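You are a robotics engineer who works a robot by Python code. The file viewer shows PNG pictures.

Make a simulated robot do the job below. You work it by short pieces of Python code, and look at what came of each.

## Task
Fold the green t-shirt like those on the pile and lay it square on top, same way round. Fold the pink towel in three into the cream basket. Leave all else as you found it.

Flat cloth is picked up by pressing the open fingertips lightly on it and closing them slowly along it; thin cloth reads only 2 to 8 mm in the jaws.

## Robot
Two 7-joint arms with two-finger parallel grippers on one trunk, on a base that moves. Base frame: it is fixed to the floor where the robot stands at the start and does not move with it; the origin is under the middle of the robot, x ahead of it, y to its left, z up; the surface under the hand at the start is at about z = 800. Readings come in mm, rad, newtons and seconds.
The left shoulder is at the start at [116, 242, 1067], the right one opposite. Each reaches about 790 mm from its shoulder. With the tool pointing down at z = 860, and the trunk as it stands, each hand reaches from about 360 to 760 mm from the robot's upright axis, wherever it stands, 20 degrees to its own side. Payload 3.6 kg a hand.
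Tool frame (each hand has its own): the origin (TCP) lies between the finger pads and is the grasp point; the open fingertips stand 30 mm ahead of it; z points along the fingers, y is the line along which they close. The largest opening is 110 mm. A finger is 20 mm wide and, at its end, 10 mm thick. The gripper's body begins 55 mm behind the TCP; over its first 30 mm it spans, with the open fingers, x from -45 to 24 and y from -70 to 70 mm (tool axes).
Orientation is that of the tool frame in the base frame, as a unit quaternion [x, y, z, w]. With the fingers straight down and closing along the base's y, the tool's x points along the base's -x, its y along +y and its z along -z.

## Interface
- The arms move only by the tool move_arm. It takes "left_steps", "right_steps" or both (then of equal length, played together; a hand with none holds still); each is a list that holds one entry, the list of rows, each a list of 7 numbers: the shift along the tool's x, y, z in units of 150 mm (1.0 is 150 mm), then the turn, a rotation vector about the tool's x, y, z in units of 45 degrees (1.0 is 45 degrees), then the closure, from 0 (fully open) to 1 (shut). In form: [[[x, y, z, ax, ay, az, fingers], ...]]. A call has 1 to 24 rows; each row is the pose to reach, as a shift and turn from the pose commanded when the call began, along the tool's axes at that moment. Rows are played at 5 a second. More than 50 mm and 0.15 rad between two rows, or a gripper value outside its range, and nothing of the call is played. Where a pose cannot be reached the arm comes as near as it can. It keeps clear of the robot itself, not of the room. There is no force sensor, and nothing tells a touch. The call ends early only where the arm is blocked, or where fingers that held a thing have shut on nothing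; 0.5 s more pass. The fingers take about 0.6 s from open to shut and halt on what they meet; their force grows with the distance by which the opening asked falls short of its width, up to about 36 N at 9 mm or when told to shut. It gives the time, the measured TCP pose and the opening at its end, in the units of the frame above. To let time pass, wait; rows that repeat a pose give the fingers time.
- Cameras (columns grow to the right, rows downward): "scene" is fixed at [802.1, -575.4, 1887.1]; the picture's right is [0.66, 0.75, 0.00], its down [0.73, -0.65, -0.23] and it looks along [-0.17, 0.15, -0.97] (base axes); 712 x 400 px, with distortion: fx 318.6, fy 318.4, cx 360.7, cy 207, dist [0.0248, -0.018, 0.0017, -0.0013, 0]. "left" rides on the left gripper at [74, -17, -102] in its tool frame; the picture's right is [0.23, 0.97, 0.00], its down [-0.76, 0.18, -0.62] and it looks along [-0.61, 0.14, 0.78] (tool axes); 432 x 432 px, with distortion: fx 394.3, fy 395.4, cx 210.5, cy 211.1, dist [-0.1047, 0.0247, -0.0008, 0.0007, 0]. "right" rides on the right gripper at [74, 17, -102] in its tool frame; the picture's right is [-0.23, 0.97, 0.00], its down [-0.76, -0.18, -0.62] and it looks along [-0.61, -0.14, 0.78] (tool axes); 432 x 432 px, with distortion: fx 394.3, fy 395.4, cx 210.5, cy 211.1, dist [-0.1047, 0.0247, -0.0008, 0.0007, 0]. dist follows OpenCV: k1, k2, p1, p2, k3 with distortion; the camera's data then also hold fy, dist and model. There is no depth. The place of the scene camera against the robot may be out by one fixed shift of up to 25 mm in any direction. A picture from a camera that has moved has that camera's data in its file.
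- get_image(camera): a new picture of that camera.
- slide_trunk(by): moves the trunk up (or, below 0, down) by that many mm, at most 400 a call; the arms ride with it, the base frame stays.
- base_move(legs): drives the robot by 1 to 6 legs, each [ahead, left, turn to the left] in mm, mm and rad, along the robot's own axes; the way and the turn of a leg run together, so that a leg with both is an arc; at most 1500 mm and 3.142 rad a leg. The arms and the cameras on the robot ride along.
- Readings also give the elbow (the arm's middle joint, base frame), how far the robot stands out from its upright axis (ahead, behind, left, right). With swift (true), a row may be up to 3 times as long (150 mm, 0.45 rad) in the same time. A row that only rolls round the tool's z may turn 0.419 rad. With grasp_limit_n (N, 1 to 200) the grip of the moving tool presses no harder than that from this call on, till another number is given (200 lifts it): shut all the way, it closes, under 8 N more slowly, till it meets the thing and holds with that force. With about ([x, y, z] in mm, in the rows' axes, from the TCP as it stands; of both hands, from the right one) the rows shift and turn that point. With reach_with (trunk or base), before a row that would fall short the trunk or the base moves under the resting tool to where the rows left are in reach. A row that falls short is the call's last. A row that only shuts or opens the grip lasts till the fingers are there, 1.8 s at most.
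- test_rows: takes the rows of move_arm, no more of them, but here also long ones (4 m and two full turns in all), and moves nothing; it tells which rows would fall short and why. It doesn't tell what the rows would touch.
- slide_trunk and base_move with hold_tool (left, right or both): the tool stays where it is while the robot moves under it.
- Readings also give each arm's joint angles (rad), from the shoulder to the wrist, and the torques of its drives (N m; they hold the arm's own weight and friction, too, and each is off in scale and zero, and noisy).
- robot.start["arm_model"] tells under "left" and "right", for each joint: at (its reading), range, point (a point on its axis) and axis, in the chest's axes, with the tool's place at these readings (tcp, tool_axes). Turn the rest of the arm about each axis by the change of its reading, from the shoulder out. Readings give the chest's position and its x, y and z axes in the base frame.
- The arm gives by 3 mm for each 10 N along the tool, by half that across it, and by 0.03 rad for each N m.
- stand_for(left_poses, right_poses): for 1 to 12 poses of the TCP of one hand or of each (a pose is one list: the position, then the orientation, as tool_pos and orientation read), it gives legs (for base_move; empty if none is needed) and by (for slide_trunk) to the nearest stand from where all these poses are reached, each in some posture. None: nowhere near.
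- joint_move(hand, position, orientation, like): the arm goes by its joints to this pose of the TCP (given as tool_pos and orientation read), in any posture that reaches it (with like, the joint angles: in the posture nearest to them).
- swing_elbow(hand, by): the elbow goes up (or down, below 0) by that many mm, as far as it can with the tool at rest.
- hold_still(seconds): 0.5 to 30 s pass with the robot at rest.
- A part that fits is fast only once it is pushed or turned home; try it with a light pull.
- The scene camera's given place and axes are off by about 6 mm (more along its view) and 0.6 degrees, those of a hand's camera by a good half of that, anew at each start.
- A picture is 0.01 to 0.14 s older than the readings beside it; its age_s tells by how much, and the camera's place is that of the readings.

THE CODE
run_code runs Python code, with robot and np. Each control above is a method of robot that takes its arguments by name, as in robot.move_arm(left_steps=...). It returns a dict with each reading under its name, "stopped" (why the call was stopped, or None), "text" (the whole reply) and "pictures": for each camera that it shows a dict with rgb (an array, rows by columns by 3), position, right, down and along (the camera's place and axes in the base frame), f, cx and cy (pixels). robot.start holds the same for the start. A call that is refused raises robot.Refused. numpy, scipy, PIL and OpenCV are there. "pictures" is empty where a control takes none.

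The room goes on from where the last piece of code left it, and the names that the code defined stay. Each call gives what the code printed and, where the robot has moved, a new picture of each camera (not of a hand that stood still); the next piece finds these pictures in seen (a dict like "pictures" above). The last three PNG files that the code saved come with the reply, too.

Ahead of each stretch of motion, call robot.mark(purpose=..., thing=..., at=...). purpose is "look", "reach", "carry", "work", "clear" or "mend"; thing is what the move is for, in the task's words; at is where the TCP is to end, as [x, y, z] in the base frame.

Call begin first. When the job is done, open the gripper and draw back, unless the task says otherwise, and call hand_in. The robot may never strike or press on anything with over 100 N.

Request:
begin()

```text
The code runs in /workdir/runs/start0.
clock: 0.0
left_tool_pos: [463.1, 112.5, 937.5]
left_orientation: [0.002, 1.0, -0.001, 0.004]
left_grip_width: 110.1
left_joint angles: [1.965, 0.593, -1.511, 2.004, 2.377, -2.012, 2.08]
left_joint torques: [14.27, -0.25, 7.71, -0.2, -0.07, 0.02, -0.11]
left_elbow: [387.9, 392.1, 1102.9]
right_tool_pos: [397.5, -256.5, 1027.2]
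right_orientation: [0.002, 1.0, -0.001, 0.0]
right_grip_width: 110.1
right_joint angles: [2.253, 1.087, -1.477, 2.224, -1.958, 2.278, -2.765]
right_joint torques: [7.37, -1.81, 6.31, -2.37, 0.03, 0.14, 0.03]
right_elbow: [270.9, -504.0, 1138.0]
trunk travel left (down, up): [-186.0, 577.0]
robot x, y, heading: [-3.6, -0.8, 0.002]
stands out: [520.0, 270.0, 460.0, 570.0]
chest position: [97.4, -0.4, 1072.5]
chest axes: [[0.9632, 0.0, -0.2689], [0.0, 1.0, 0.0001], [0.2689, -0.0001, 0.9632]]
at 0 s; pictures: scene, right, left
```

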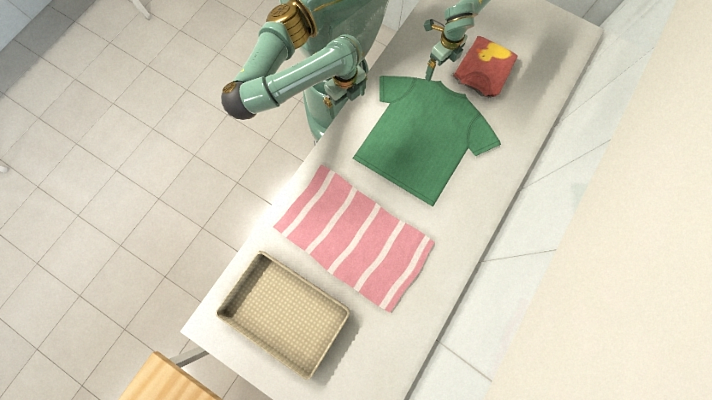

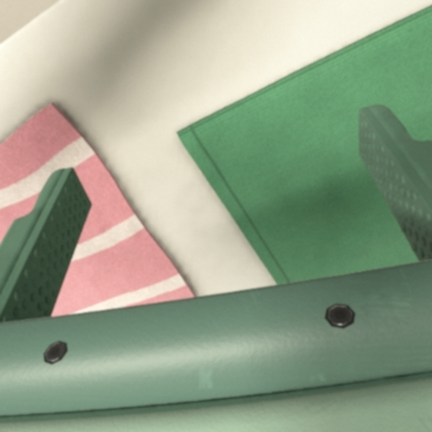

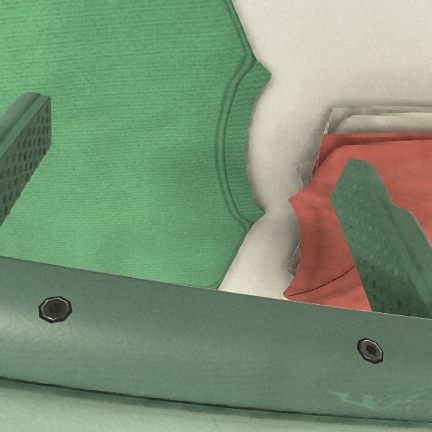

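```python
import cv2, json
from PIL import Image
print(robot.start.keys())
for k,p in robot.start['pictures'].items():
    print(k,{a:(b if a!='rgb' else b.shape) for a,b in p.items()})
print(robot.start['arm_model'])
P0=robot.start['pictures']
def proj(p,X):
    X=np.asarray(X,float); d=X-np.array(p['position'])
    z=d@np.array(p['along']); x=(d@np.array(p['right']))/z; y=(d@np.array(p['down']))/z
    k1,k2,p1,p2,k3=p['dist']; r2=x*x+y*y
    g=1+k1*r2+k2*r2*r2+k3*r2**3
    xd=x*g+2*p1*x*y+p2*(r2+2*x*x); yd=y*g+p1*(r2+2*y*y)+2*p2*x*y
    return np.stack([p['f']*xd+p['cx'],p.get('fy',p['f'])*yd+p['cy']],-1)
def ray(p,u,v):
    K=np.array([[p['f'],0,p['cx']],[0,p.get('fy',p['f']),p['cy']],[0,0,1]])
    x,y=cv2.undistortPoints(np.array([[[u,v]]],float),K,np.array(p['dist'],float))[0,0]
    d=x*np.array(p['right'])+y*np.array(p['down'])+np.array(p['along'])
    return np.array(p['position'],float),d/np.linalg.norm(d)
def bp(p,u,v,z=800):
    o,d=ray(p,u,v); return o+d*(z-o[2])/d[2]
def ortho(p,x0,x1,y0,y1,z=800,s=1.0,grid=50,name=None):
    # picture: up=+x, left=+y
    H=int((x1-x0)*s);W=int((y1-y0)*s)
    xs=x1-(np.arange(H)+.5)/s; ys=y1-(np.arange(W)+.5)/s
    X=np.stack([np.repeat(xs[:,None],W,1),np.repeat(ys[None],H,0),np.full((H,W),z)],-1)
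    uv=proj(p,X).astype(np.float32)
    d=X-np.array(p['position']); zz=d@np.array(p['along'])
    cs=zz/np.linalg.norm(d,axis=-1)
    uv[cs<0.5]=-100
    im=cv2.remap(np.ascontiguousarray(p['rgb']),uv[...,0],uv[...,1],cv2.INTER_CUBIC)
    if grid:
        ov=im.copy()
        for x in range(int(np.ceil(x0/grid))*grid,int(x1)+1,grid):
            r=int((x1-x)*s); cv2.line(ov,(0,r),(W,r),(0,0,255),1)
        for y in range(int(np.ceil(y0/grid))*grid,int(y1)+1,grid):
            c=int((y1-y)*s); cv2.line(ov,(c,0),(c,H),(0,0,255),1)
        im=cv2.addWeighted(im,.8,ov,.2,0)
        for x in range(int(np.ceil(x0/grid))*grid,int(x1)+1,grid):
            r=int((x1-x)*s); cv2.putText(im,str(x),(0,r-2),0,.38,(0,0,200),1)
        for y in range(int(np.ceil(y0/grid))*grid,int(y1)+1,grid):
            c=int((y1-y)*s); cv2.putText(im,str(y),(c+1,10),0,.38,(0,0,200),1)
    if name: Image.fromarray(im).save(name)
    return im
ortho(P0['scene'],200,1050,-1150,600,s=0.9,grid=100,name='o.png')
Image.fromarray(P0['scene']['rgb'][10:130,420:560]).resize((1120,960),Image.BICUBIC).save('pile.png')
ortho(P0['scene'],280,900,-400,450,s=1.6,name='o2.png');
```

```text
dict_keys(['stopped', 'text', 'clock', 'left_tool_pos', 'left_orientation', 'left_grip_width', 'left_joint angles', 'left_joint torques', 'left_elbow', 'right_tool_pos', 'right_orientation', 'right_grip_width', 'right_joint angles', 'right_joint torques', 'right_elbow', 'trunk travel left (down, up)', 'robot x, y, heading', 'stands out', 'chest position', 'chest axes', 'pictures', 'arm_model'])
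scene {'position': array([ 802.1, -575.4, 1887.1]), 'right': array([0.6636, 0.748 , 0.    ]), 'down': array([ 0.7288, -0.6466, -0.2252]), 'along': array([-0.1684,  0.1494, -0.9743]), 'f': 318.6, 'cx': 360.7, 'cy': 207.0, 'fy': 318.4, 'dist': array([ 0.0248, -0.018 ,  0.0017, -0.0013,  0.    ]), 'model': 'radial', 'age_s': 0.105, 'rgb': (400, 712, 3)}
right {'position': array([ 323.6, -238.9, 1128.5]), 'right': array([ 2.322e-01,  9.727e-01, -5.000e-04]), 'down': array([ 0.7605, -0.1812,  0.6236]), 'along': array([ 0.6064, -0.1453, -0.7818]), 'f': 394.3, 'cx': 210.5, 'cy': 211.1, 'fy': 395.4, 'dist': array([-0.1047,  0.0247, -0.0008,  0.0007,  0.    ]), 'model': 'radial', 'age_s': 0.049, 'rgb': (432, 432, 3)}
left {'position': array([ 388.5,   95.5, 1038.5]), 'right': array([-0.2231,  0.9748, -0.0033]), 'down': array([0.7566, 0.1753, 0.63  ]), 'along': array([ 0.6147,  0.138 , -0.7766]), 'f': 394.3, 'cx': 210.5, 'cy': 211.1, 'fy': 395.4, 'dist': array([-0.1047,  0.0247, -0.0008,  0.0007,  0.    ]), 'model': 'radial', 'age_s': 0.041, 'rgb': (432, 432, 3)}
{'left': {'at': [1.96489, 0.59428, -1.51076, 2.00311, 2.37661, -2.01219, 2.08078], 'range': [[-1.15192, 2.96706], [-0.40143, 2.56563], [-2.56563, 2.56563], [0.03491, 2.51327], [-2.86234, 2.86234], [-2.86234, 2.86234], [-3.00197, 3.00197]], 'point': [[19.3, 173.8, 0.1], [19.3, 241.8, 0.1], [90.9, 294.2, 29.9], [272.3, 392.4, 107.4], [310.3, 306.2, 129.4], [335.1, 113.2, 151.4], [350.4, 113.1, 98.5]], 'axis': [[0.0, -1.0, 0.0001], [-0.3845, 0.0001, 0.9231], [-0.7649, -0.5599, -0.3185], [0.4148, -0.0498, -0.9085], [-0.127, 0.9856, -0.112], [-0.863, 0.427, 0.2701], [-0.2779, 0.0021, 0.9606]], 'slides': [False, False, False, False, False, False, False], 'tcp': [387.9, 112.8, -31.1], 'tool_axes': [[-0.9606, 0.0043, -0.2779], [0.0047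, 1.0, -0.0009], [0.2779, -0.0021, -0.9606]]}, 'right': {'at': [2.25305, 1.08717, -1.4769, 2.22355, -1.95826, 2.27731, -2.7639], 'range': [[-1.15192, 2.96706], [-0.40143, 2.56563], [-2.56563, 2.56563], [0.03491, 2.51327], [-2.86234, 2.86234], [-2.86234, 2.86234], [-3.00197, 3.00197]], 'point': [[19.3, -173.6, 0.1], [19.3, -241.6, 0.1], [53.0, -324.5, 27.6], [150.0, -504.4, 110.1], [195.0, -433.2, 157.6], [249.2, -255.9, 220.6], [264.0, -256.0, 167.6]], 'axis': [[0.0, -1.0, 0.0001], [0.6311, -0.0001, -0.7757], [0.3607, -0.8853, 0.2935], [-0.6927, -0.0435, 0.7199], [0.2772, 0.9054, 0.3215], [-0.1686, 0.8056, -0.5679], [0.2692, -0.0018, -0.9631]], 'slides': [False, False, False, False, False, False, False], 'tcp': [300.4, -256.2, 37.6], 'tool_axes': [[-0.9631, 0.0051, -0.2692], [0.0054, 1.0, -0.0003], [0.2692, -0.0018, -0.9631]]}}
at 0 s; pictures: o.png, pile.png, o2.png
```

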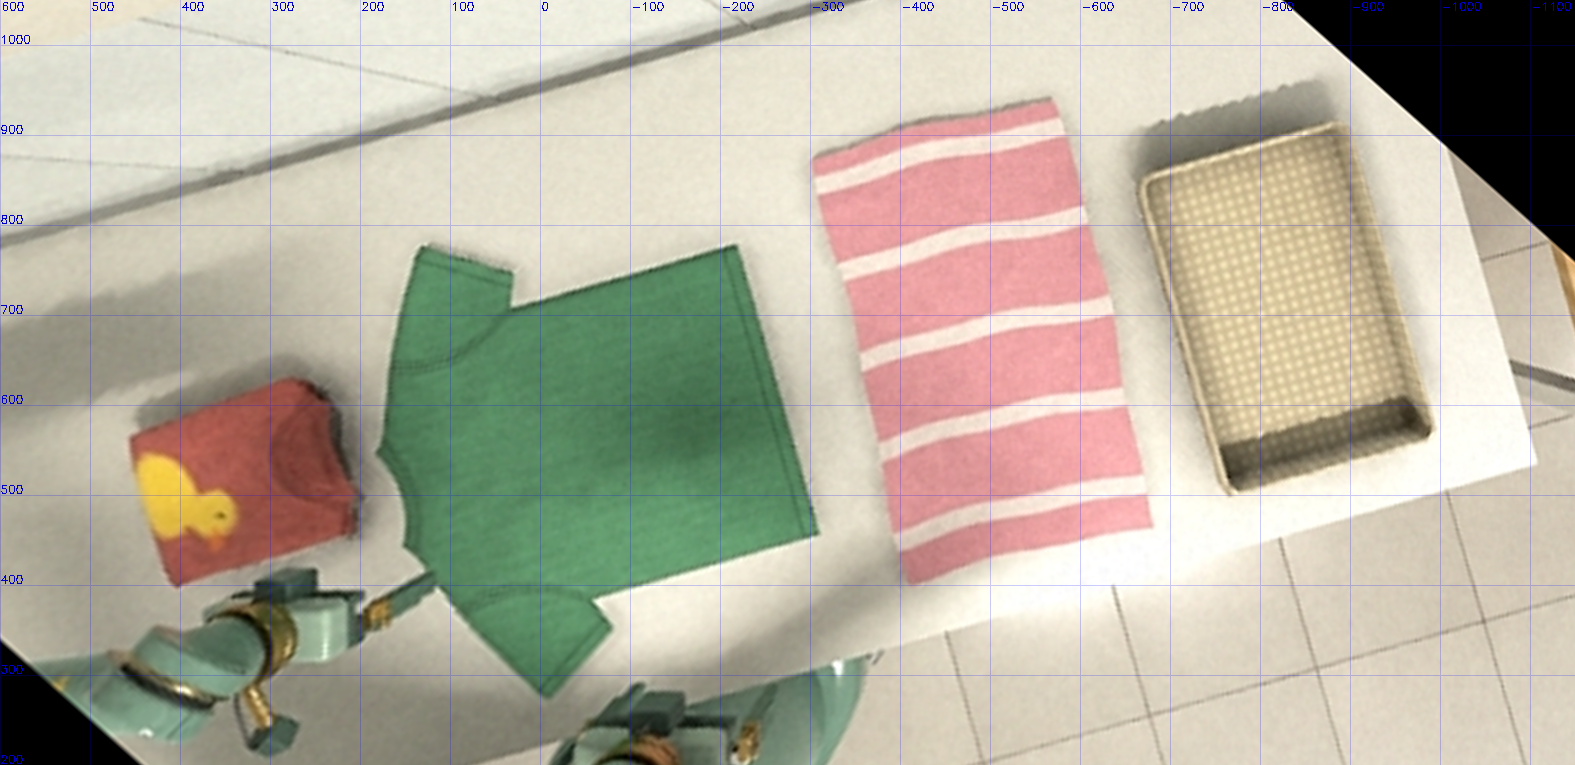

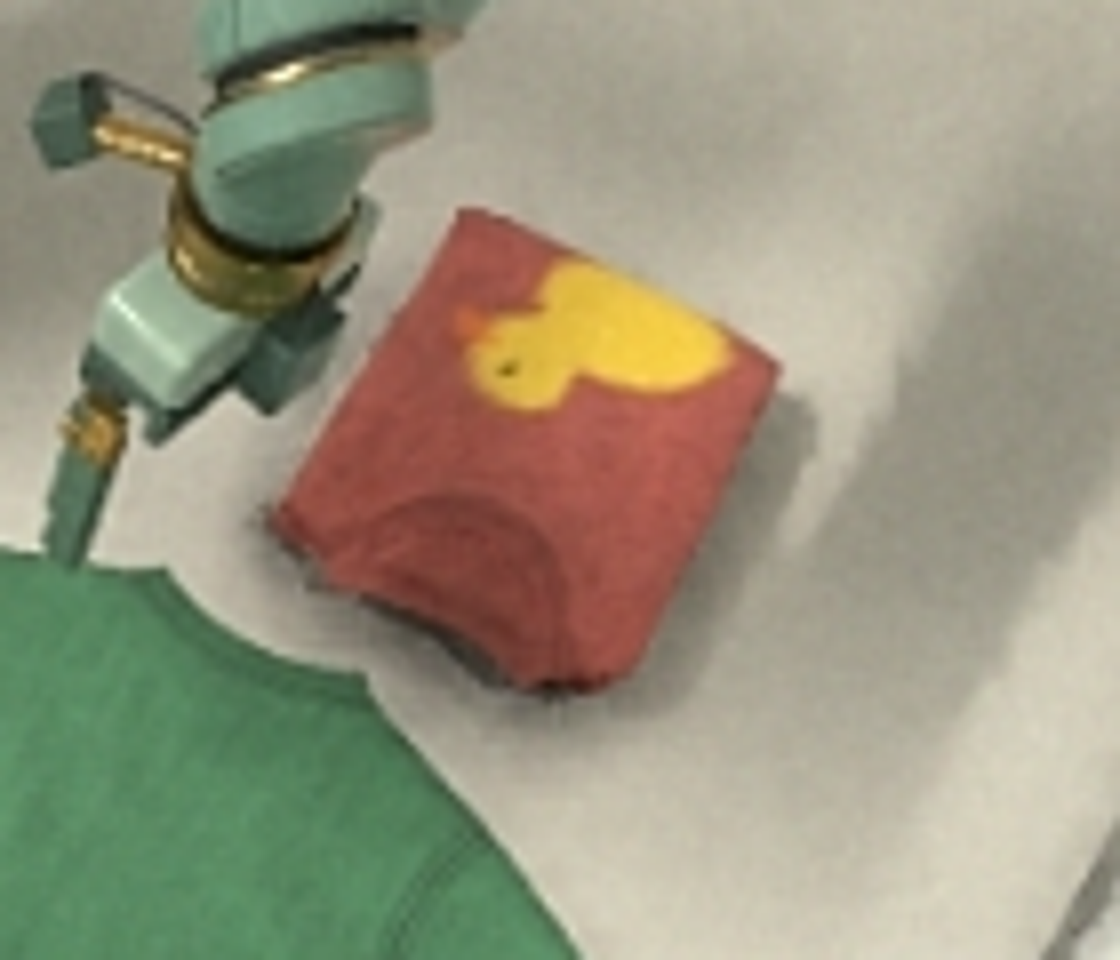

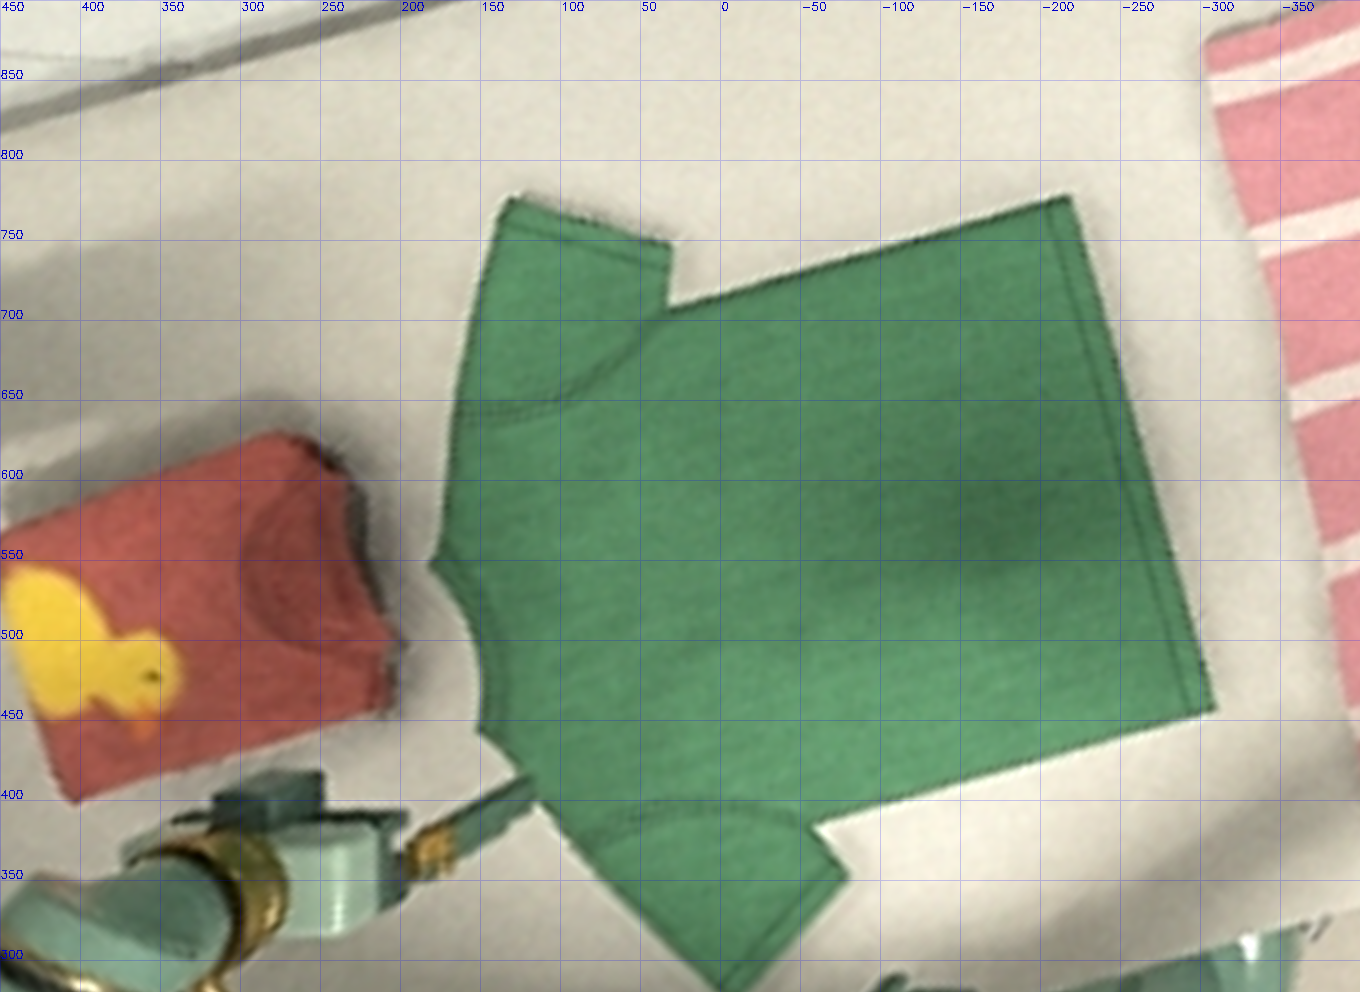

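```python
def avg(cam,n=6):
    ims=[]
    for i in range(n):
        r=robot.get_image(camera=cam); p=r['pictures'][cam]; ims.append(p['rgb'].astype(float))
    p=dict(p); p['rgb']=np.clip(np.mean(ims,0),0,255).astype(np.uint8); return p
S0=avg('scene',8); L0=avg('left',4); R0=avg('right',4)
Image.fromarray(L0['rgb']).resize((1296,1296),Image.BICUBIC).save('l.png')
Image.fromarray(R0['rgb']).resize((1296,1296),Image.BICUBIC).save('r.png')
Image.fromarray(S0['rgb'][20:240,330:550]).resize((1320,1320),Image.BICUBIC).save('s.png')
```

```text
at 0 s; pictures: l.png, r.png, s.png
```

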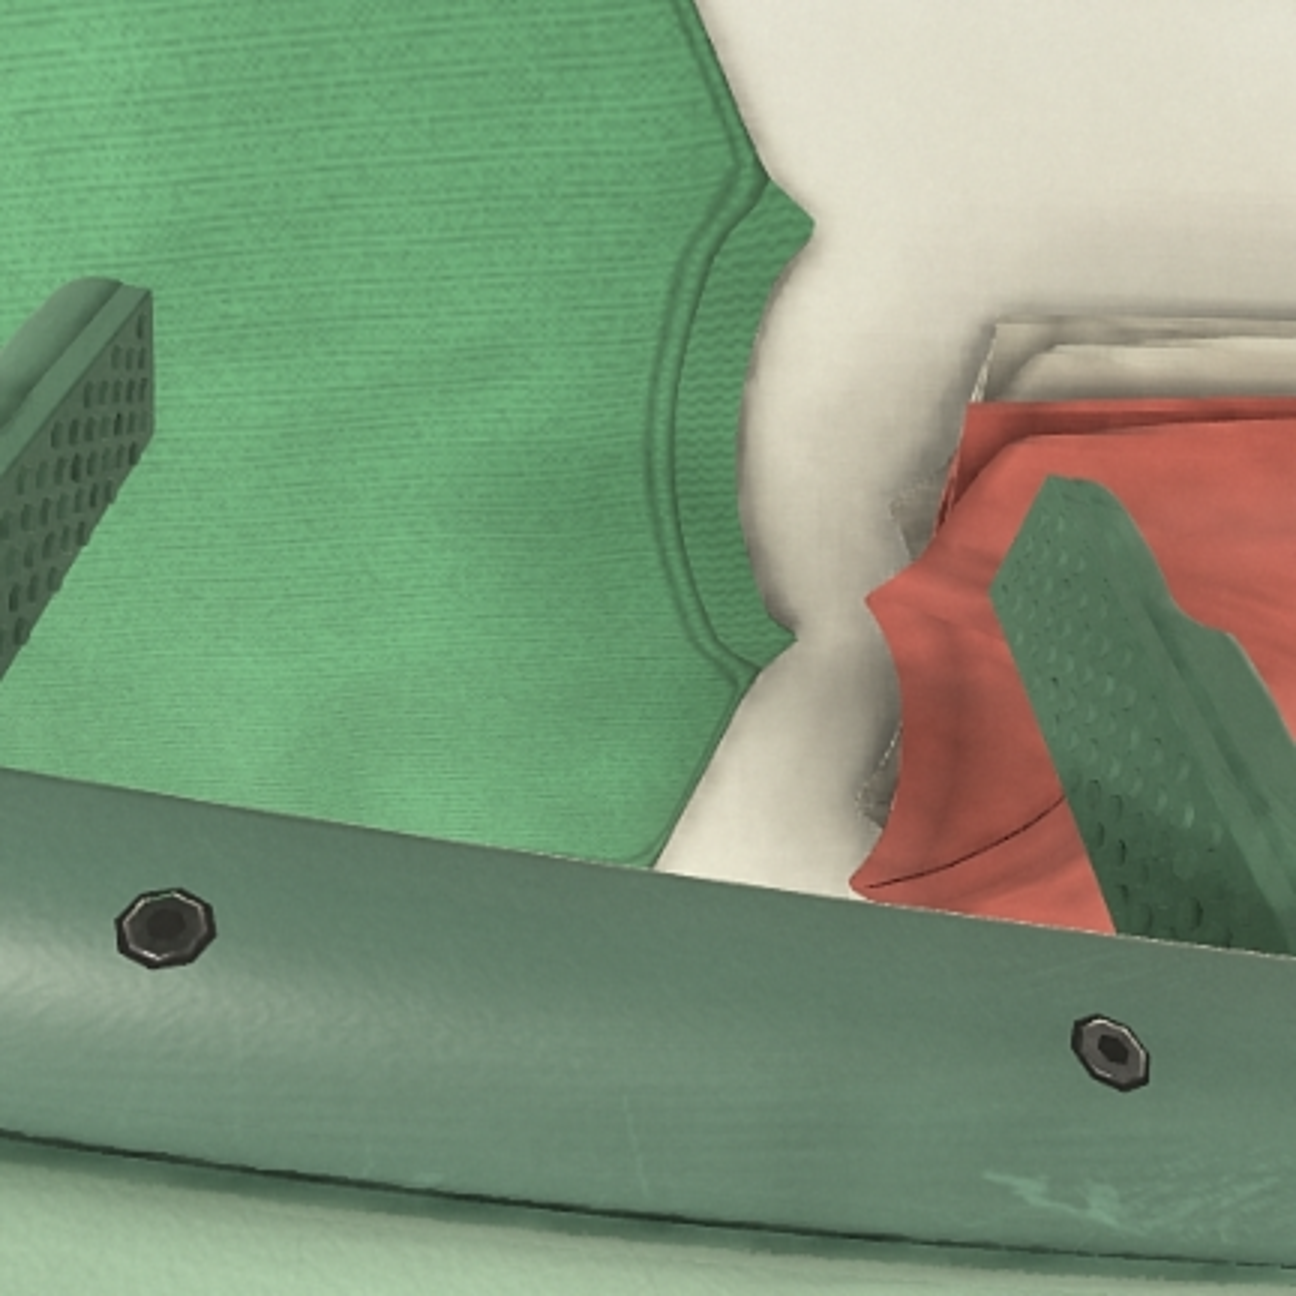

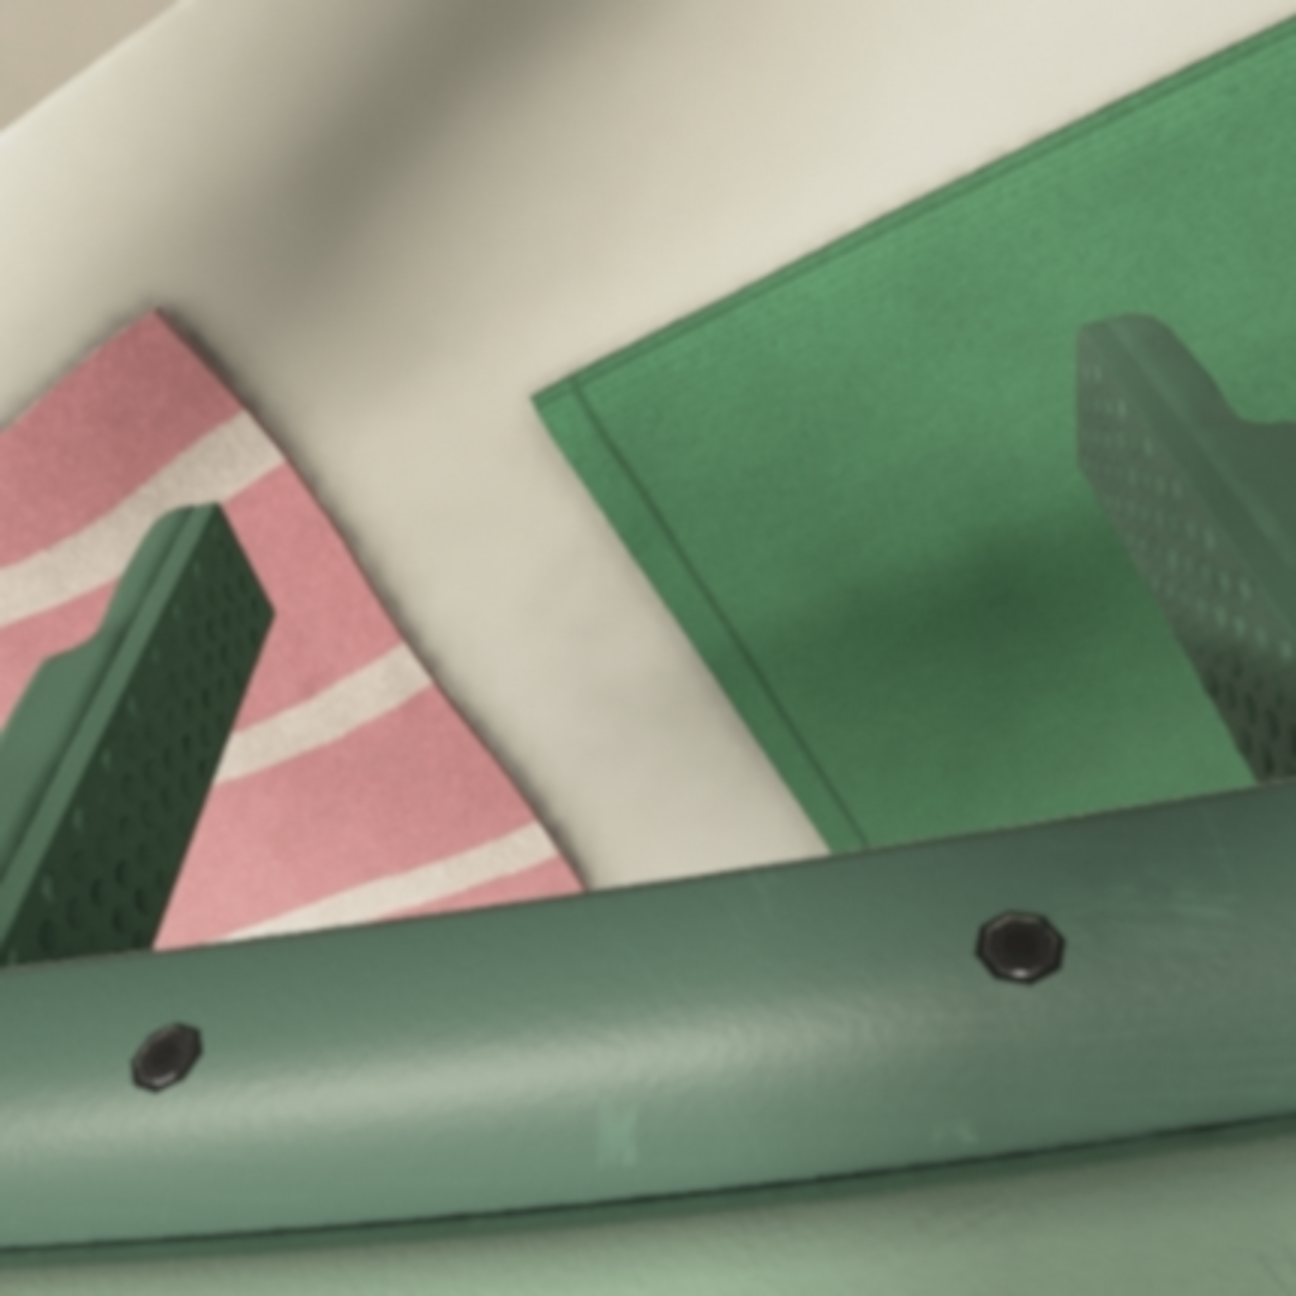

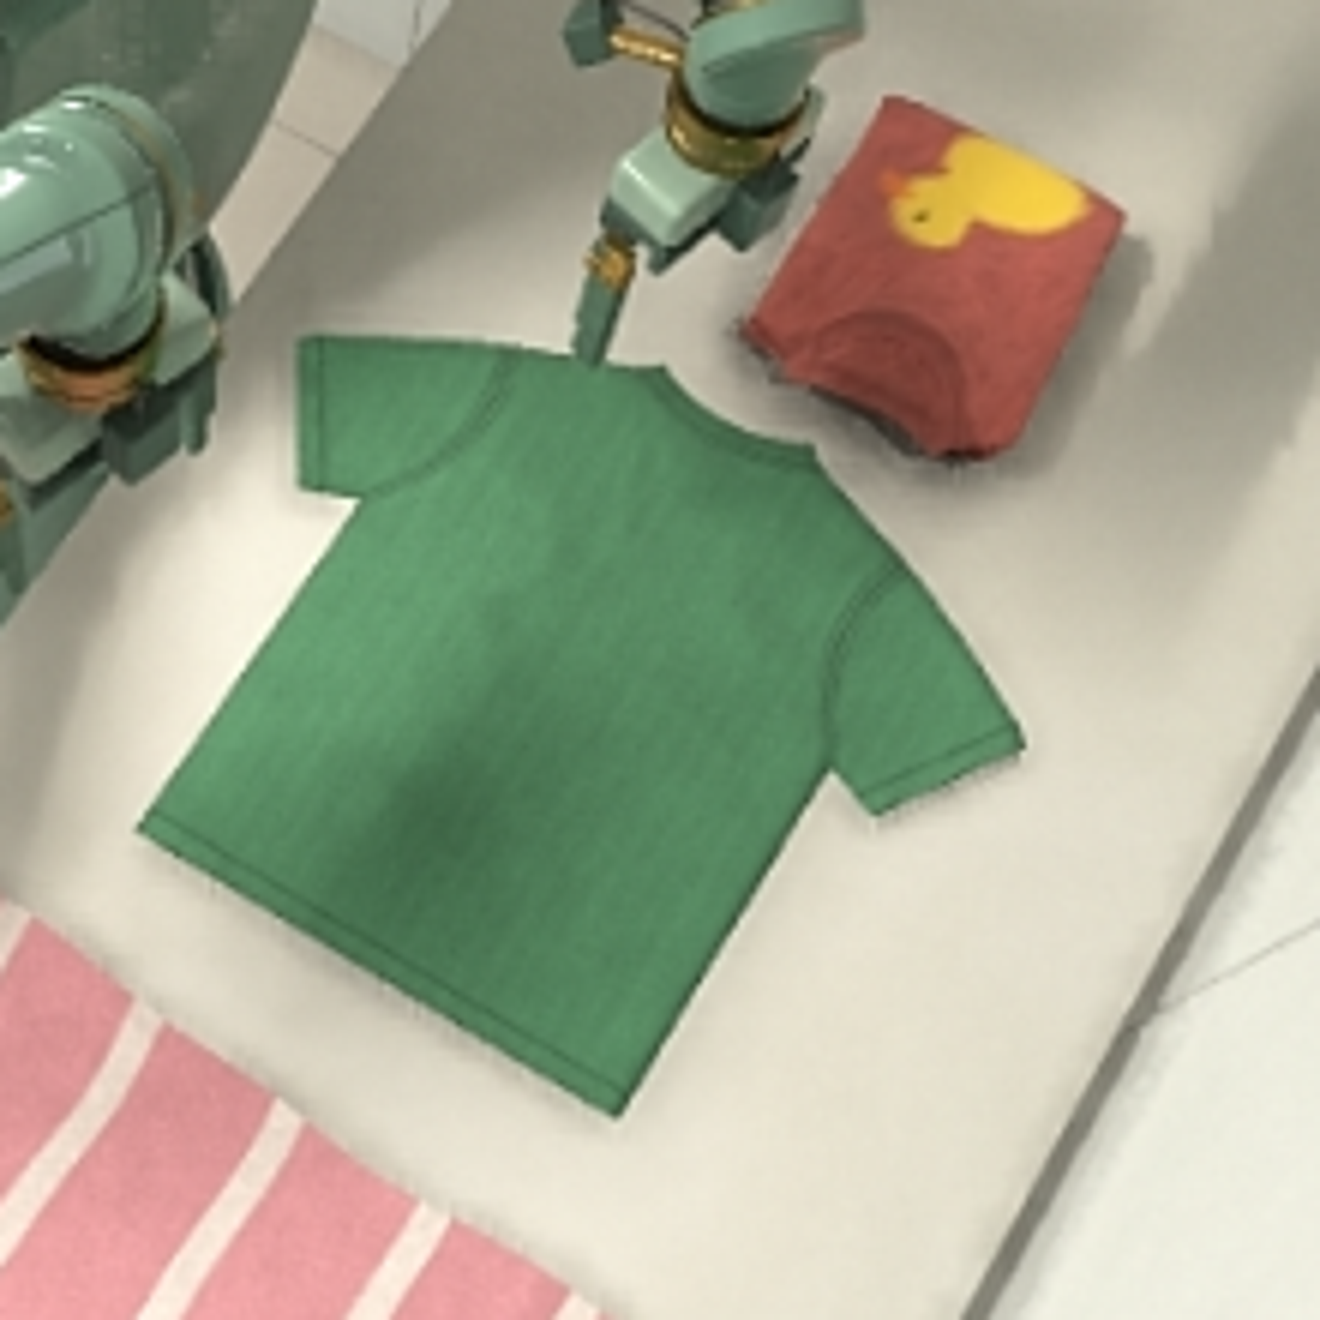

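```python
np.set_printoptions(precision=1,suppress=True)
sc=lambda u,v:(330+(u+.5)/6-.5,20+(v+.5)/6-.5)
h3=lambda u,v:((u+.5)/3-.5,(v+.5)/3-.5)
def tri(pa,ua,pb,ub):
    o1,d1=ray(pa,*ua);o2,d2=ray(pb,*ub)
    t=np.linalg.lstsq(np.stack([d1,-d2],1),o2-o1,rcond=None)[0]
    a=o1+d1*t[0];b=o2+d2*t[1]
    return (a+b)/2,np.linalg.norm(a-b)
for n,s,cam,u in [('collarN',(665,367),L0,(814,224)),('collarF',(812,446),L0,(796,637)),('hemN',(137,829),R0,(531,398)),('redcolN',(781,380),L0,(866,599)),('redcolF',(940,458),L0,(849,884))]:
    print(n,bp(S0,*sc(*s)),bp(cam,*h3(*u)),tri(S0,sc(*s),cam,h3(*u)))
print('pinkN',bp(R0,*h3(157,309)))
print('white corner',bp(L0,*h3(996,324)),'red corner',[bp(L0,*h3(971,404),z) for z in (810,820,830,840)])
pts=dict(colN=(665,367),colF=(812,446),slN_top=(298,338),slN_bot=(301,486),pitN=(357,499),hemN=(137,829),hemF=(619,1118),pitF=(831,770),slF_bot=(875,817),slF_top=(1026,746),shN=(508,348),shF=(897,565))
G={k:bp(S0,*sc(*v))[:2] for k,v in pts.items()}
for k in G: print(k,G[k])
for z in (800,830):
  print(z,[bp(S0,*sc(*v),z)[:2] for v in [(886,96),(1127,212),(1000,455),(745,325)]])
a=ortho(L0,380,700,0,380,s=3,grid=20,name='l.png')
a=ortho(R0,300,750,-520,-50,s=2,grid=50,name='r.png')
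a=ortho(S0,350,700,150,500,s=3,z=830,grid=50,name='s.png')
```

```text
collarN [444.6 152.  800. ] [463.7 150.  800. ] (array([453.8, 141.2, 822.6]), np.float64(8.605069539796274))
collarF [546.7 181.7 800. ] [568.6 179.6 800. ] (array([551.8, 170.2, 820.2]), np.float64(4.477360600326796))
hemN [ 456.8 -309.2  800. ] [ 480.9 -308.8  800. ] (array([ 466.9, -309.3,  822.5]), np.float64(12.363818842155775))
redcolN [500.5 200.7 800. ] [552.7 193.1 800. ] (array([515.2, 168.4, 851.2]), np.float64(7.261209203944177))
redcolF [606.4 235.9 800. ] [660.6 227.1 800. ] (array([613.8, 204.7, 841.3]), np.float64(0.6817081579468519))
pinkN [ 425.6 -409.   800. ]
white corner [475.3 195.4 800. ] red corner [array([490.3, 193.3, 810. ]), array([485.9, 189. , 820. ]), array([481.4, 184.7, 830. ]), array([476.9, 180.5, 840. ])]
colN [444.6 152. ]
colF [546.7 181.7]
slN_top [272.8  -9.7]
slN_bot [352.2 -79.5]
pitN [382.4 -59.2]
hemN [ 456.8 -309.2]
hemF [ 778.7 -217.2]
pitF [708.6  32.1]
slF_bot [747.6  30. ]
slF_top [776.4 132.1]
shN [367.8  86.3]
shF [640.  161.7]
800 [array([397.7, 404.4]), array([563.7, 457.6]), array([630.1, 265.8]), array([457.1, 211.9])]
830 [array([408.8, 377.4]), array([570.3, 429.1]), array([634.9, 242.5]), array([466.6, 190.2])]
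at 0 s; pictures: l.png, r.png, s.png
```

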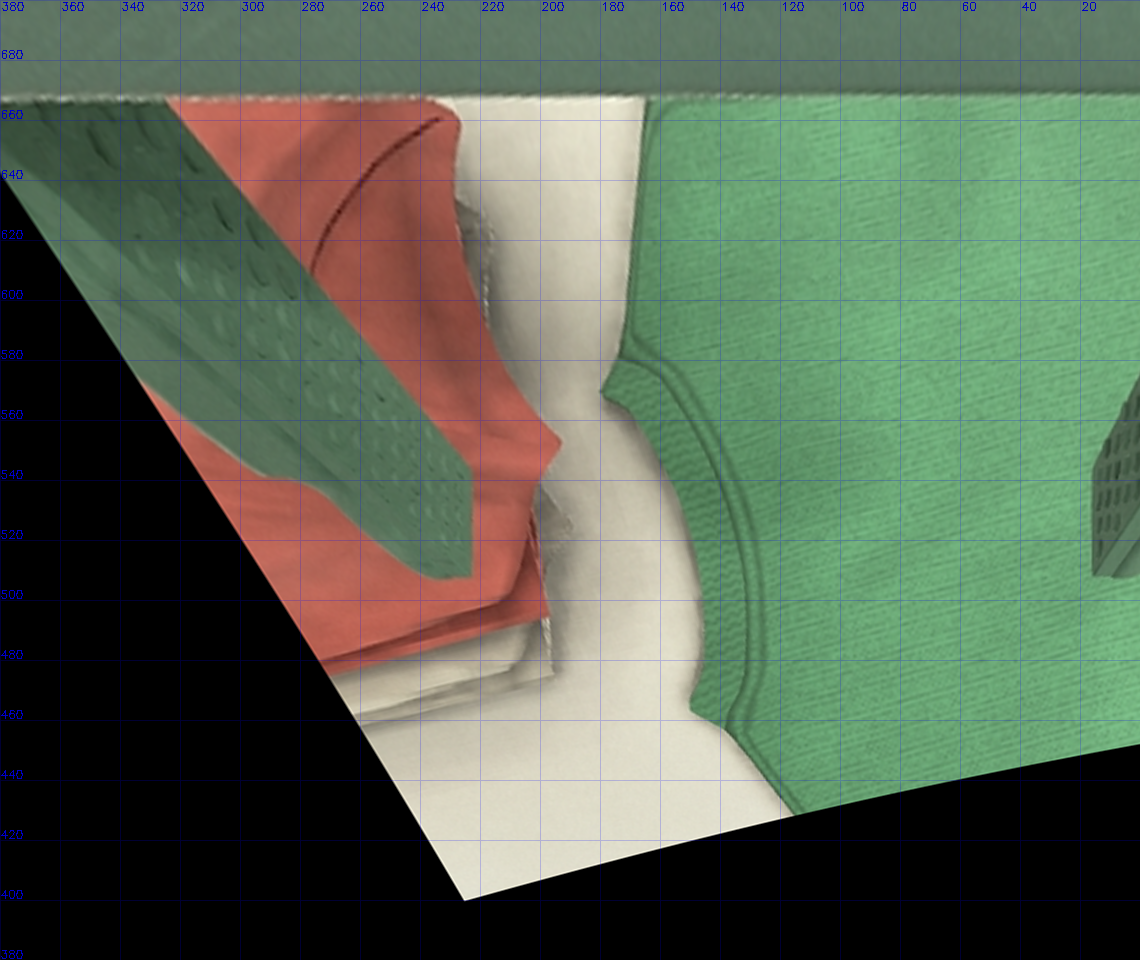

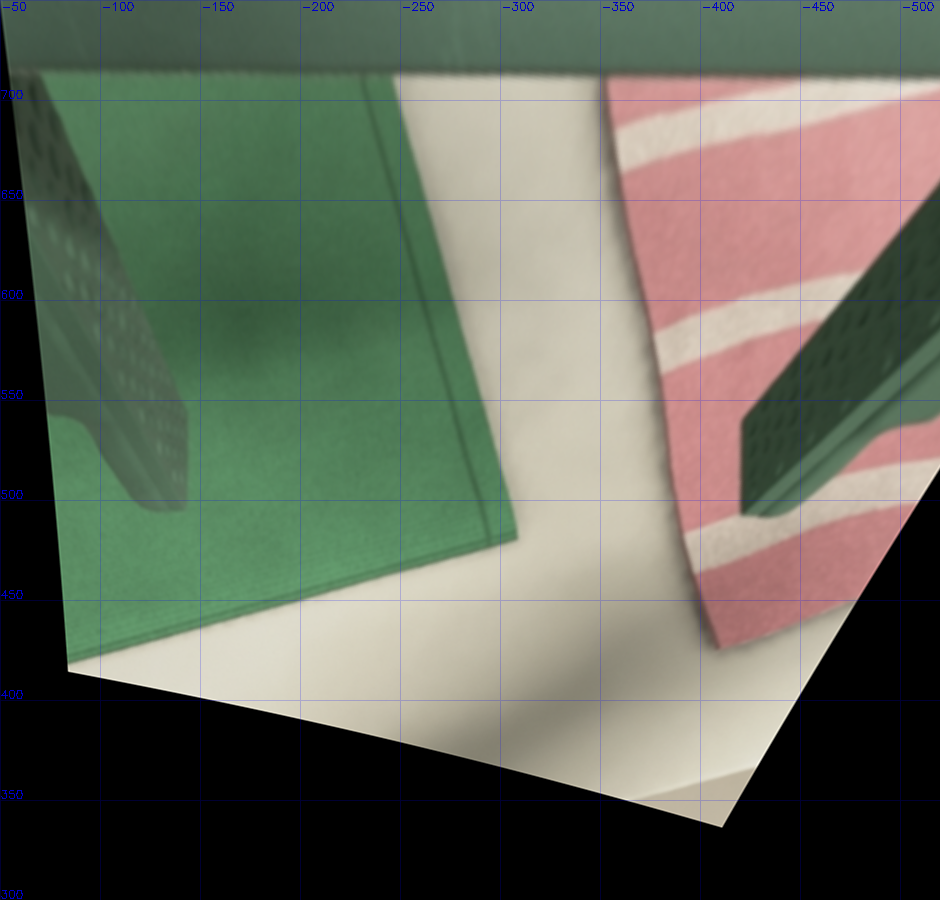

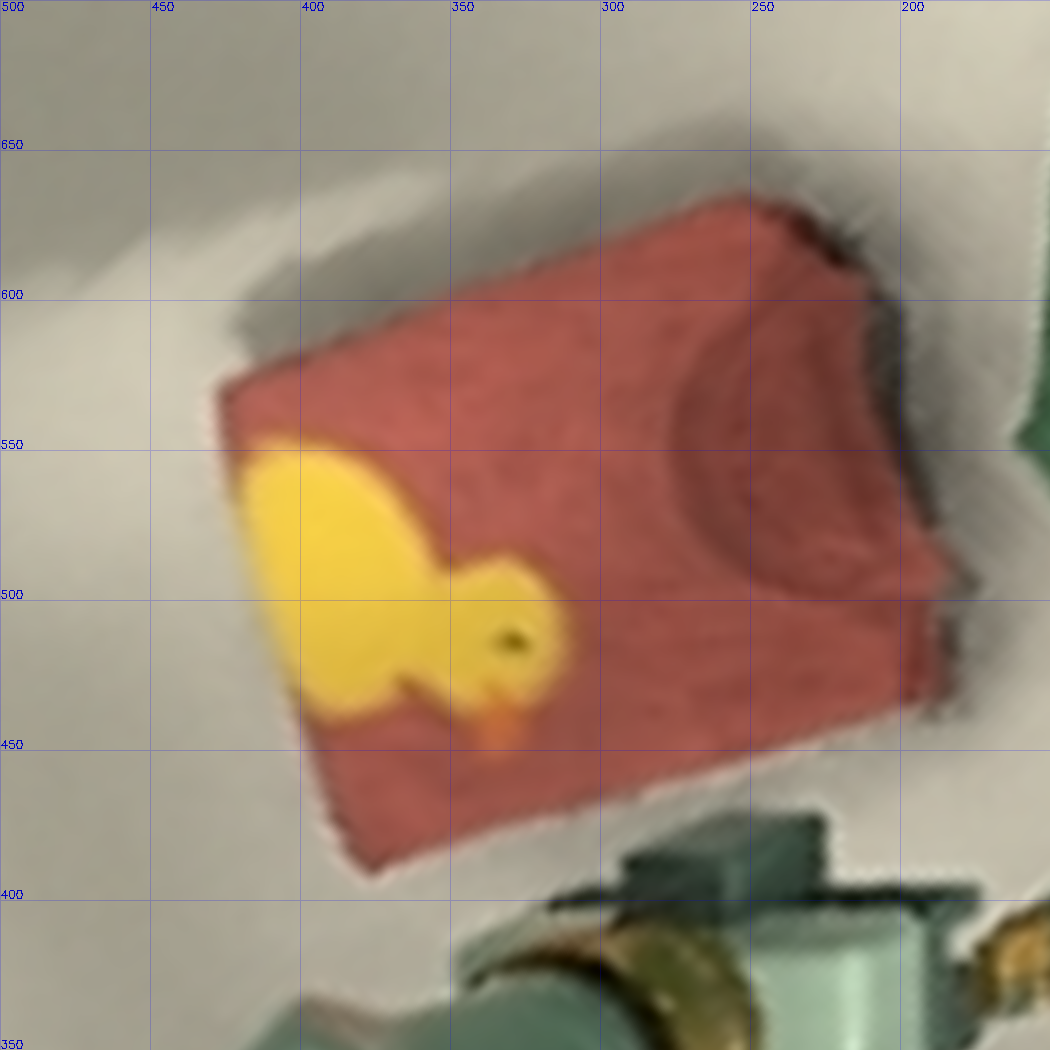

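```python
from scipy.spatial.transform import Rotation as Rot, Slerp
TH=np.radians(16.0)
U=np.array([np.cos(TH),np.sin(TH),0]);V=np.array([-np.sin(TH),np.cos(TH),0]);Z=np.array([0,0,1.])
def W(u,v,z): return u*U+v*V+z*Z
def T(p): p=np.asarray(p,float); return np.array([p@U,p@V,p[2]])
Rdown=Rot.from_quat([0,1,0,0])
def ori(yaw=0,pitch=0,roll=0):
    # yaw (deg) about vertical relative to table frame; pitch>0: fingers point along +heading (away); roll>0: fingers point to the left
    return Rot.from_euler('z',np.degrees(TH)+yaw,degrees=True)*Rot.from_euler('y',-pitch,degrees=True)*Rot.from_euler('x',roll,degrees=True)*Rdown
print(ori(0,30).apply([0,0,1])*100, ori(0,0,30).apply([0,0,1])*100)
def pose(p,R): return list(map(float,p))+list(map(float,R.as_quat()))
r=robot.stand_for(left_poses=[pose(W(790,-100,830),ori()),pose(W(480,-100,840),ori(0,40))],right_poses=[pose(W(700,-400,830),ori()),pose(W(560,-400,840),ori(0,40))])
print(r['text'])
r=robot.stand_for(left_poses=[pose(W(295,-100,830),ori()),pose(W(610,-100,840),ori(0,-40))],right_poses=[pose(W(385,-400,830),ori()),pose(W(525,-400,840),ori(0,-40))])
print(r['text'])
st=robot.start
cmd={h:(np.array(st[h+'_tool_pos'],float),Rot.from_quat(st[h+'_orientation'])) for h in ('left','right')}
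def row(h,p,R,c,ref=None):
    p0,R0_=ref or cmd[h]
    return list(map(float,R0_.inv().apply(np.asarray(p)-p0)/150))+list(map(float,(R0_.inv()*R).as_rotvec()/np.radians(45)))+[float(c)]
r=robot.test_rows(left_steps=[[row('left',W(790,-100,830),ori(),0)]],right_steps=[[row('right',W(700,-400,830),ori(),0)]])
print(r['text']); print(r.keys())
Image.fromarray(S0['rgb'][0:200,200:420]).resize((1320,1200),Image.BICUBIC).save('s.png')
for z in (100,200,300,400): print(z,T(bp(S0,318,141,z)),T(bp(S0,303,95,z)))
```

```text
[ 48.1  13.8 -86.6] [-13.8  48.1 -86.6]
legs: None
by: None
legs: None
by: None
left hand would fall short: row 1 (row 1: the arm is stretched; short by 84.0 mm and 0.07 rad; no clear posture reaches the last pose from here; it does with the base 100.0 mm ahead and 0.0 to the left and the trunk moved by -150.0; with reach_with the robot looks for a place from which the rows are in reach)
right hand would fall short: row 1 (row 1: joint 7 at its end (1 is at the shoulder); short by 212.0 mm and 0.14 rad; no clear posture reaches the last pose from here; it does with the base 100.0 mm ahead and 0.0 to the left and the trunk moved by -150.0; with reach_with the robot looks for a place from which the rows are in reach)
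dict_keys(['stopped', 'text', 'left hand would fall short', 'right hand would fall short', 'pictures'])
100 [ -46.1 -218.1  100. ] [-298.6  -11.6  100. ]
200 [  -9.3 -249.2  200. ] [-247.6  -54.2  200. ]
300 [  27.6 -280.3  300. ] [-196.6  -96.9  300. ]
400 [  64.4 -311.4  400. ] [-145.6 -139.6  400. ]
at 0 s; pictures: scene, s.png
```

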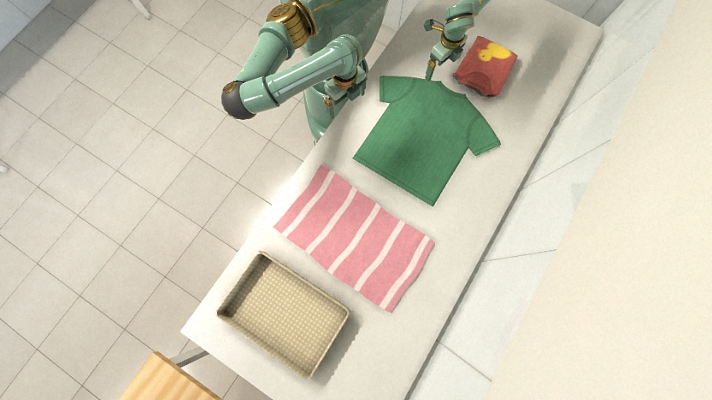

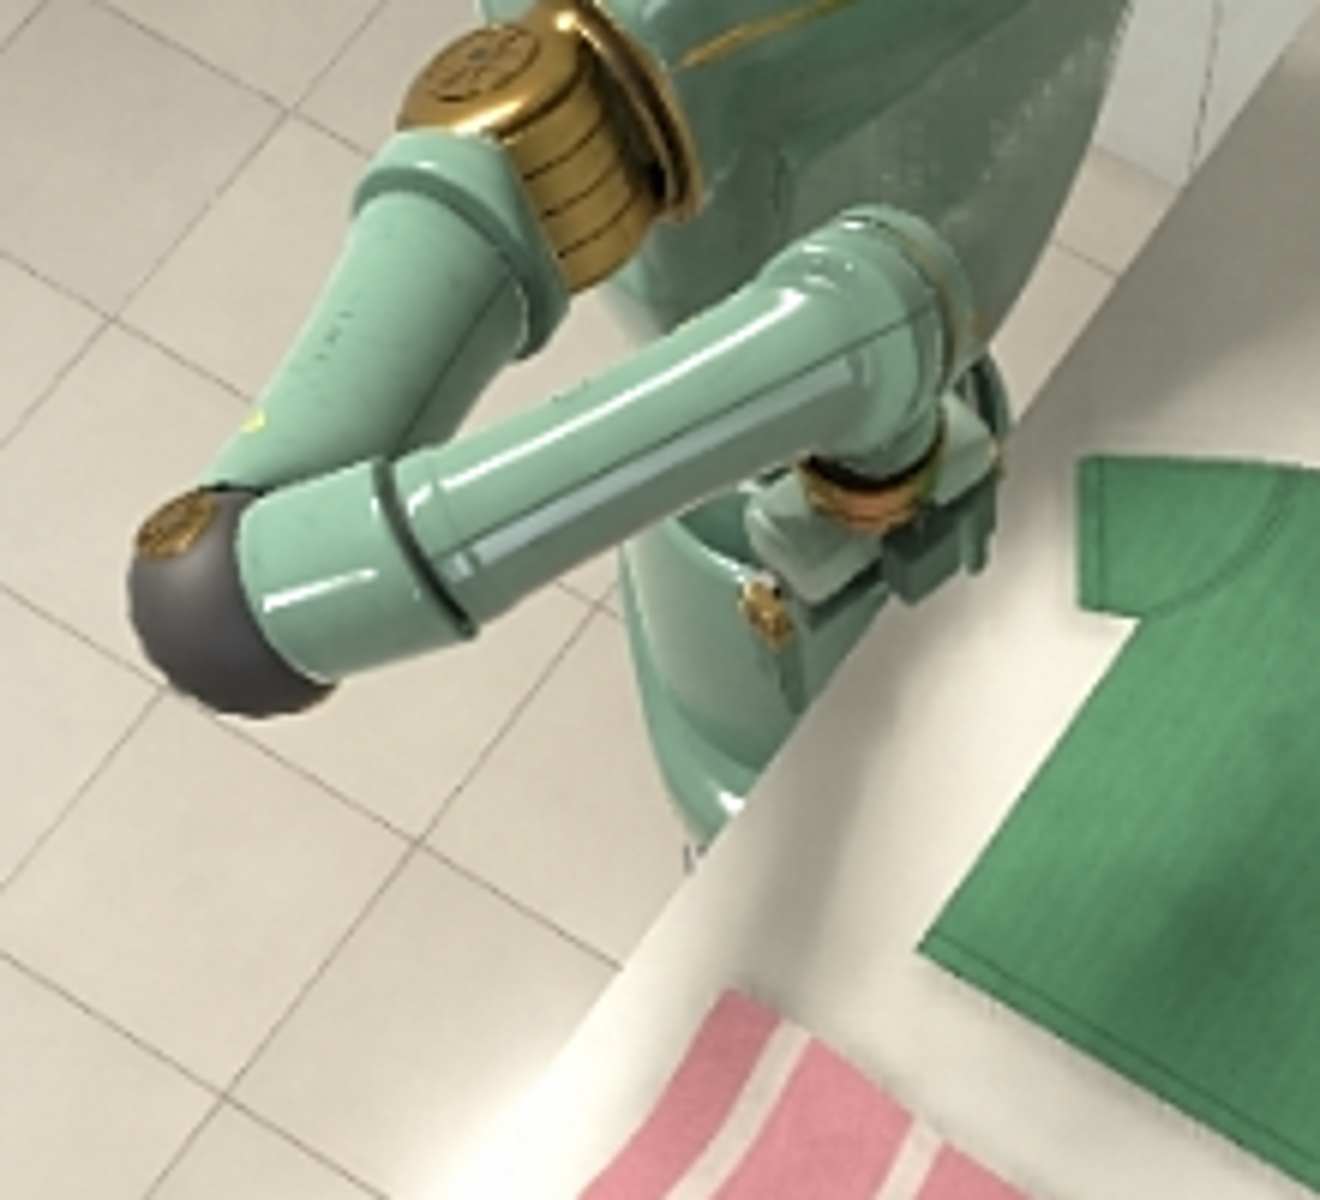

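```python
from scipy.optimize import least_squares
AM=robot.start['arm_model']
def rodr(a,t):
    K=np.array([[0,-a[2],a[1]],[a[2],0,-a[0]],[-a[1],a[0],0]]);return np.eye(3)+np.sin(t)*K+(1-np.cos(t))*K@K
M={}
for h in AM:
    m=AM[h]; ax=np.array(m['axis']); ax/=np.linalg.norm(ax,axis=1)[:,None]
    M[h]=dict(at=np.array(m['at']),rg=np.array(m['range']),pt=np.array(m['point']),ax=ax,tcp=np.array(m['tcp']),R=Rot.from_matrix(np.array(m['tool_axes']).T).as_matrix())
def fk(h,q,jac=False):
    m=M[h];R=np.eye(3);t=np.zeros(3);A=[];Pp=[]
    for i in range(7):
        A.append(R@m['ax'][i]);Pp.append(R@m['pt'][i]+t)
        Ri=rodr(m['ax'][i],q[i]-m['at'][i]); t=t+R@(m['pt'][i]-Ri@m['pt'][i]); R=R@Ri
    p=R@m['tcp']+t; Rt=R@m['R']
    if jac:
        A=np.array(A);Pp=np.array(Pp)
        return p,Rt,np.vstack([np.cross(A,p-Pp).T,A.T*200]),Pp
    return p,Rt
def ik(h,p,R,q0,it=60,margin=0.06):
    q=np.array(q0,float);rg=M[h]['rg'];lo=rg[:,0]+margin;hi=rg[:,1]-margin
    for i in range(it):
        pc,Rc,J,_=fk(h,q,True)
        e=np.r_[p-pc,200*Rot.from_matrix(R@Rc.T).as_rotvec()]
        n=np.linalg.norm(e)
        if n<0.3: break
        if n>60: e=e*60/n
        w=np.ones(7)
        for k in range(3):
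            Jw=J*w; dq=w*(Jw.T@np.linalg.solve(Jw@Jw.T+50*np.eye(6),e))
            bad=((q+dq<lo)|(q+dq>hi))&(w>0)
            if not bad.any(): break
            w[bad]=0
        q=np.clip(q+dq,lo,hi)
    return q,n
CH=np.array(st['chest position'])-np.array([-3.6,-0.8,0]); CR=np.array(st['chest axes']).T
def tochest(p,R,base,ch=None,cr=None):
    ch=CH if ch is None else ch; cr=CR if cr is None else cr
    u,v,yaw=base; Rb=Rot.from_euler('z',np.degrees(TH)+yaw,degrees=True).as_matrix()
    o=W(u,v,0)+Rb@ch; Rc=Rb@cr
    return Rc.T@(p-o),Rc.T@R.as_matrix()
q0={h:np.array(st[h+'_joint angles']) for h in M}
np.set_printoptions(precision=2,suppress=True)
for h in M:
    print(h,fk(h,np.zeros(7),True)[3],fk(h,np.zeros(7))[0], fk(h,np.zeros(7),True)[2][3:].T/200)
def reach(h,u,v,yaw,pitch,base,roll=0,q=None,z=800):
    R=ori(yaw,pitch,roll); p=W(u,v,z)-R.apply([0,0,30])
    return ik(h,*tochest(p,R,base),q0[h] if q is None else q,it=150)
for h,v in (('left',-100),('right',-400)):
  for pitch in (-45,-30,0,20,45):
    s=''
    for u in range(250,901,50):
        q,n=reach(h,u,v,0,pitch,(0,-250,0)); s+=' %d%s'%(u,'+' if n<1 else '-')
    print(h,pitch,s)
for u,p in ((760,0),(700,0),(480,40),(360,0)):
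    print(u,p,robot.stand_for(left_poses=[pose(W(u,-100,830),ori(0,p))])['text'].replace('\n',' '),robot.stand_for(right_poses=[pose(W(u,-400,830),ori(0,p))])['text'].replace('\n',' '))
```

```text
left [[  19.3   173.8     0.1 ]
 [  19.31  241.8     0.09]
 [  19.34  241.78  -93.51]
 [  48.6   241.81 -311.91]
 [  19.51  241.73 -404.17]
 [  19.66  241.62 -600.  ]
 [  19.67  241.6  -655.07]] [  19.75  241.57 -789.98] [[ 0.   -1.    0.  ]
 [ 1.    0.    0.  ]
 [-0.    0.    1.  ]
 [-0.   -1.    0.  ]
 [-0.    0.    1.  ]
 [-0.   -0.87  0.5 ]
 [-0.    0.    1.  ]]
right [[  19.3  -173.6     0.1 ]
 [  19.29 -241.6     0.11]
 [  19.42 -241.66  -93.51]
 [  48.74 -241.72 -311.95]
 [  19.67 -241.66 -404.18]
 [  19.67 -241.7  -599.99]
 [  19.7  -241.72 -655.02]] [  19.81 -241.71 -790.02] [[ 0.   -1.    0.  ]
 [-1.   -0.   -0.  ]
 [ 0.   -0.   -1.  ]
 [ 0.   -1.    0.  ]
 [ 0.   -0.   -1.  ]
 [ 0.   -0.87 -0.5 ]
 [ 0.   -0.   -1.  ]]
left -45  250+ 300+ 350+ 400- 450- 500- 550- 600- 650- 700- 750- 800- 850- 900-
left -30  250+ 300+ 350+ 400+ 450+ 500+ 550+ 600+ 650- 700- 750- 800- 850- 900-
left 0  250- 300- 350- 400+ 450+ 500+ 550+ 600+ 650+ 700+ 750- 800- 850- 900-
left 20  250- 300- 350- 400- 450+ 500+ 550+ 600+ 650+ 700+ 750+ 800- 850- 900-
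left 45  250- 300- 350- 400- 450- 500+ 550+ 600+ 650+ 700+ 750+ 800+ 850+ 900-
right -45  250+ 300+ 350+ 400+ 450- 500- 550- 600- 650- 700- 750- 800- 850- 900-
right -30  250+ 300+ 350+ 400+ 450+ 500- 550- 600- 650- 700- 750- 800- 850- 900-
right 0  250- 300- 350- 400+ 450+ 500+ 550+ 600+ 650+ 700- 750- 800- 850- 900-
right 20  250- 300- 350- 400- 450+ 500+ 550+ 600+ 650+ 700+ 750+ 800- 850- 900-
right 45  250- 300- 350- 400- 450- 500- 550- 600- 650+ 700+ 750+ 800+ 850+ 900-
760 0 legs: [[75.0, -75.0, 0.0], [0.0, 0.0, -0.524]] by: 0.0 legs: [[150.0, -75.0, 0.0], [0.0, 0.0, 1.047]] by: 100.0
700 0 legs: [[0.0, 0.0, -0.524]] by: 0.0 legs: [[150.0, 0.0, 0.0], [0.0, 0.0, 0.524]] by: 100.0
480 40 legs: [] by: 0.0 legs: [] by: 0.0
360 0 legs: [] by: 0.0 legs: [] by: 0.0
at 0 s; pictures: scene
```

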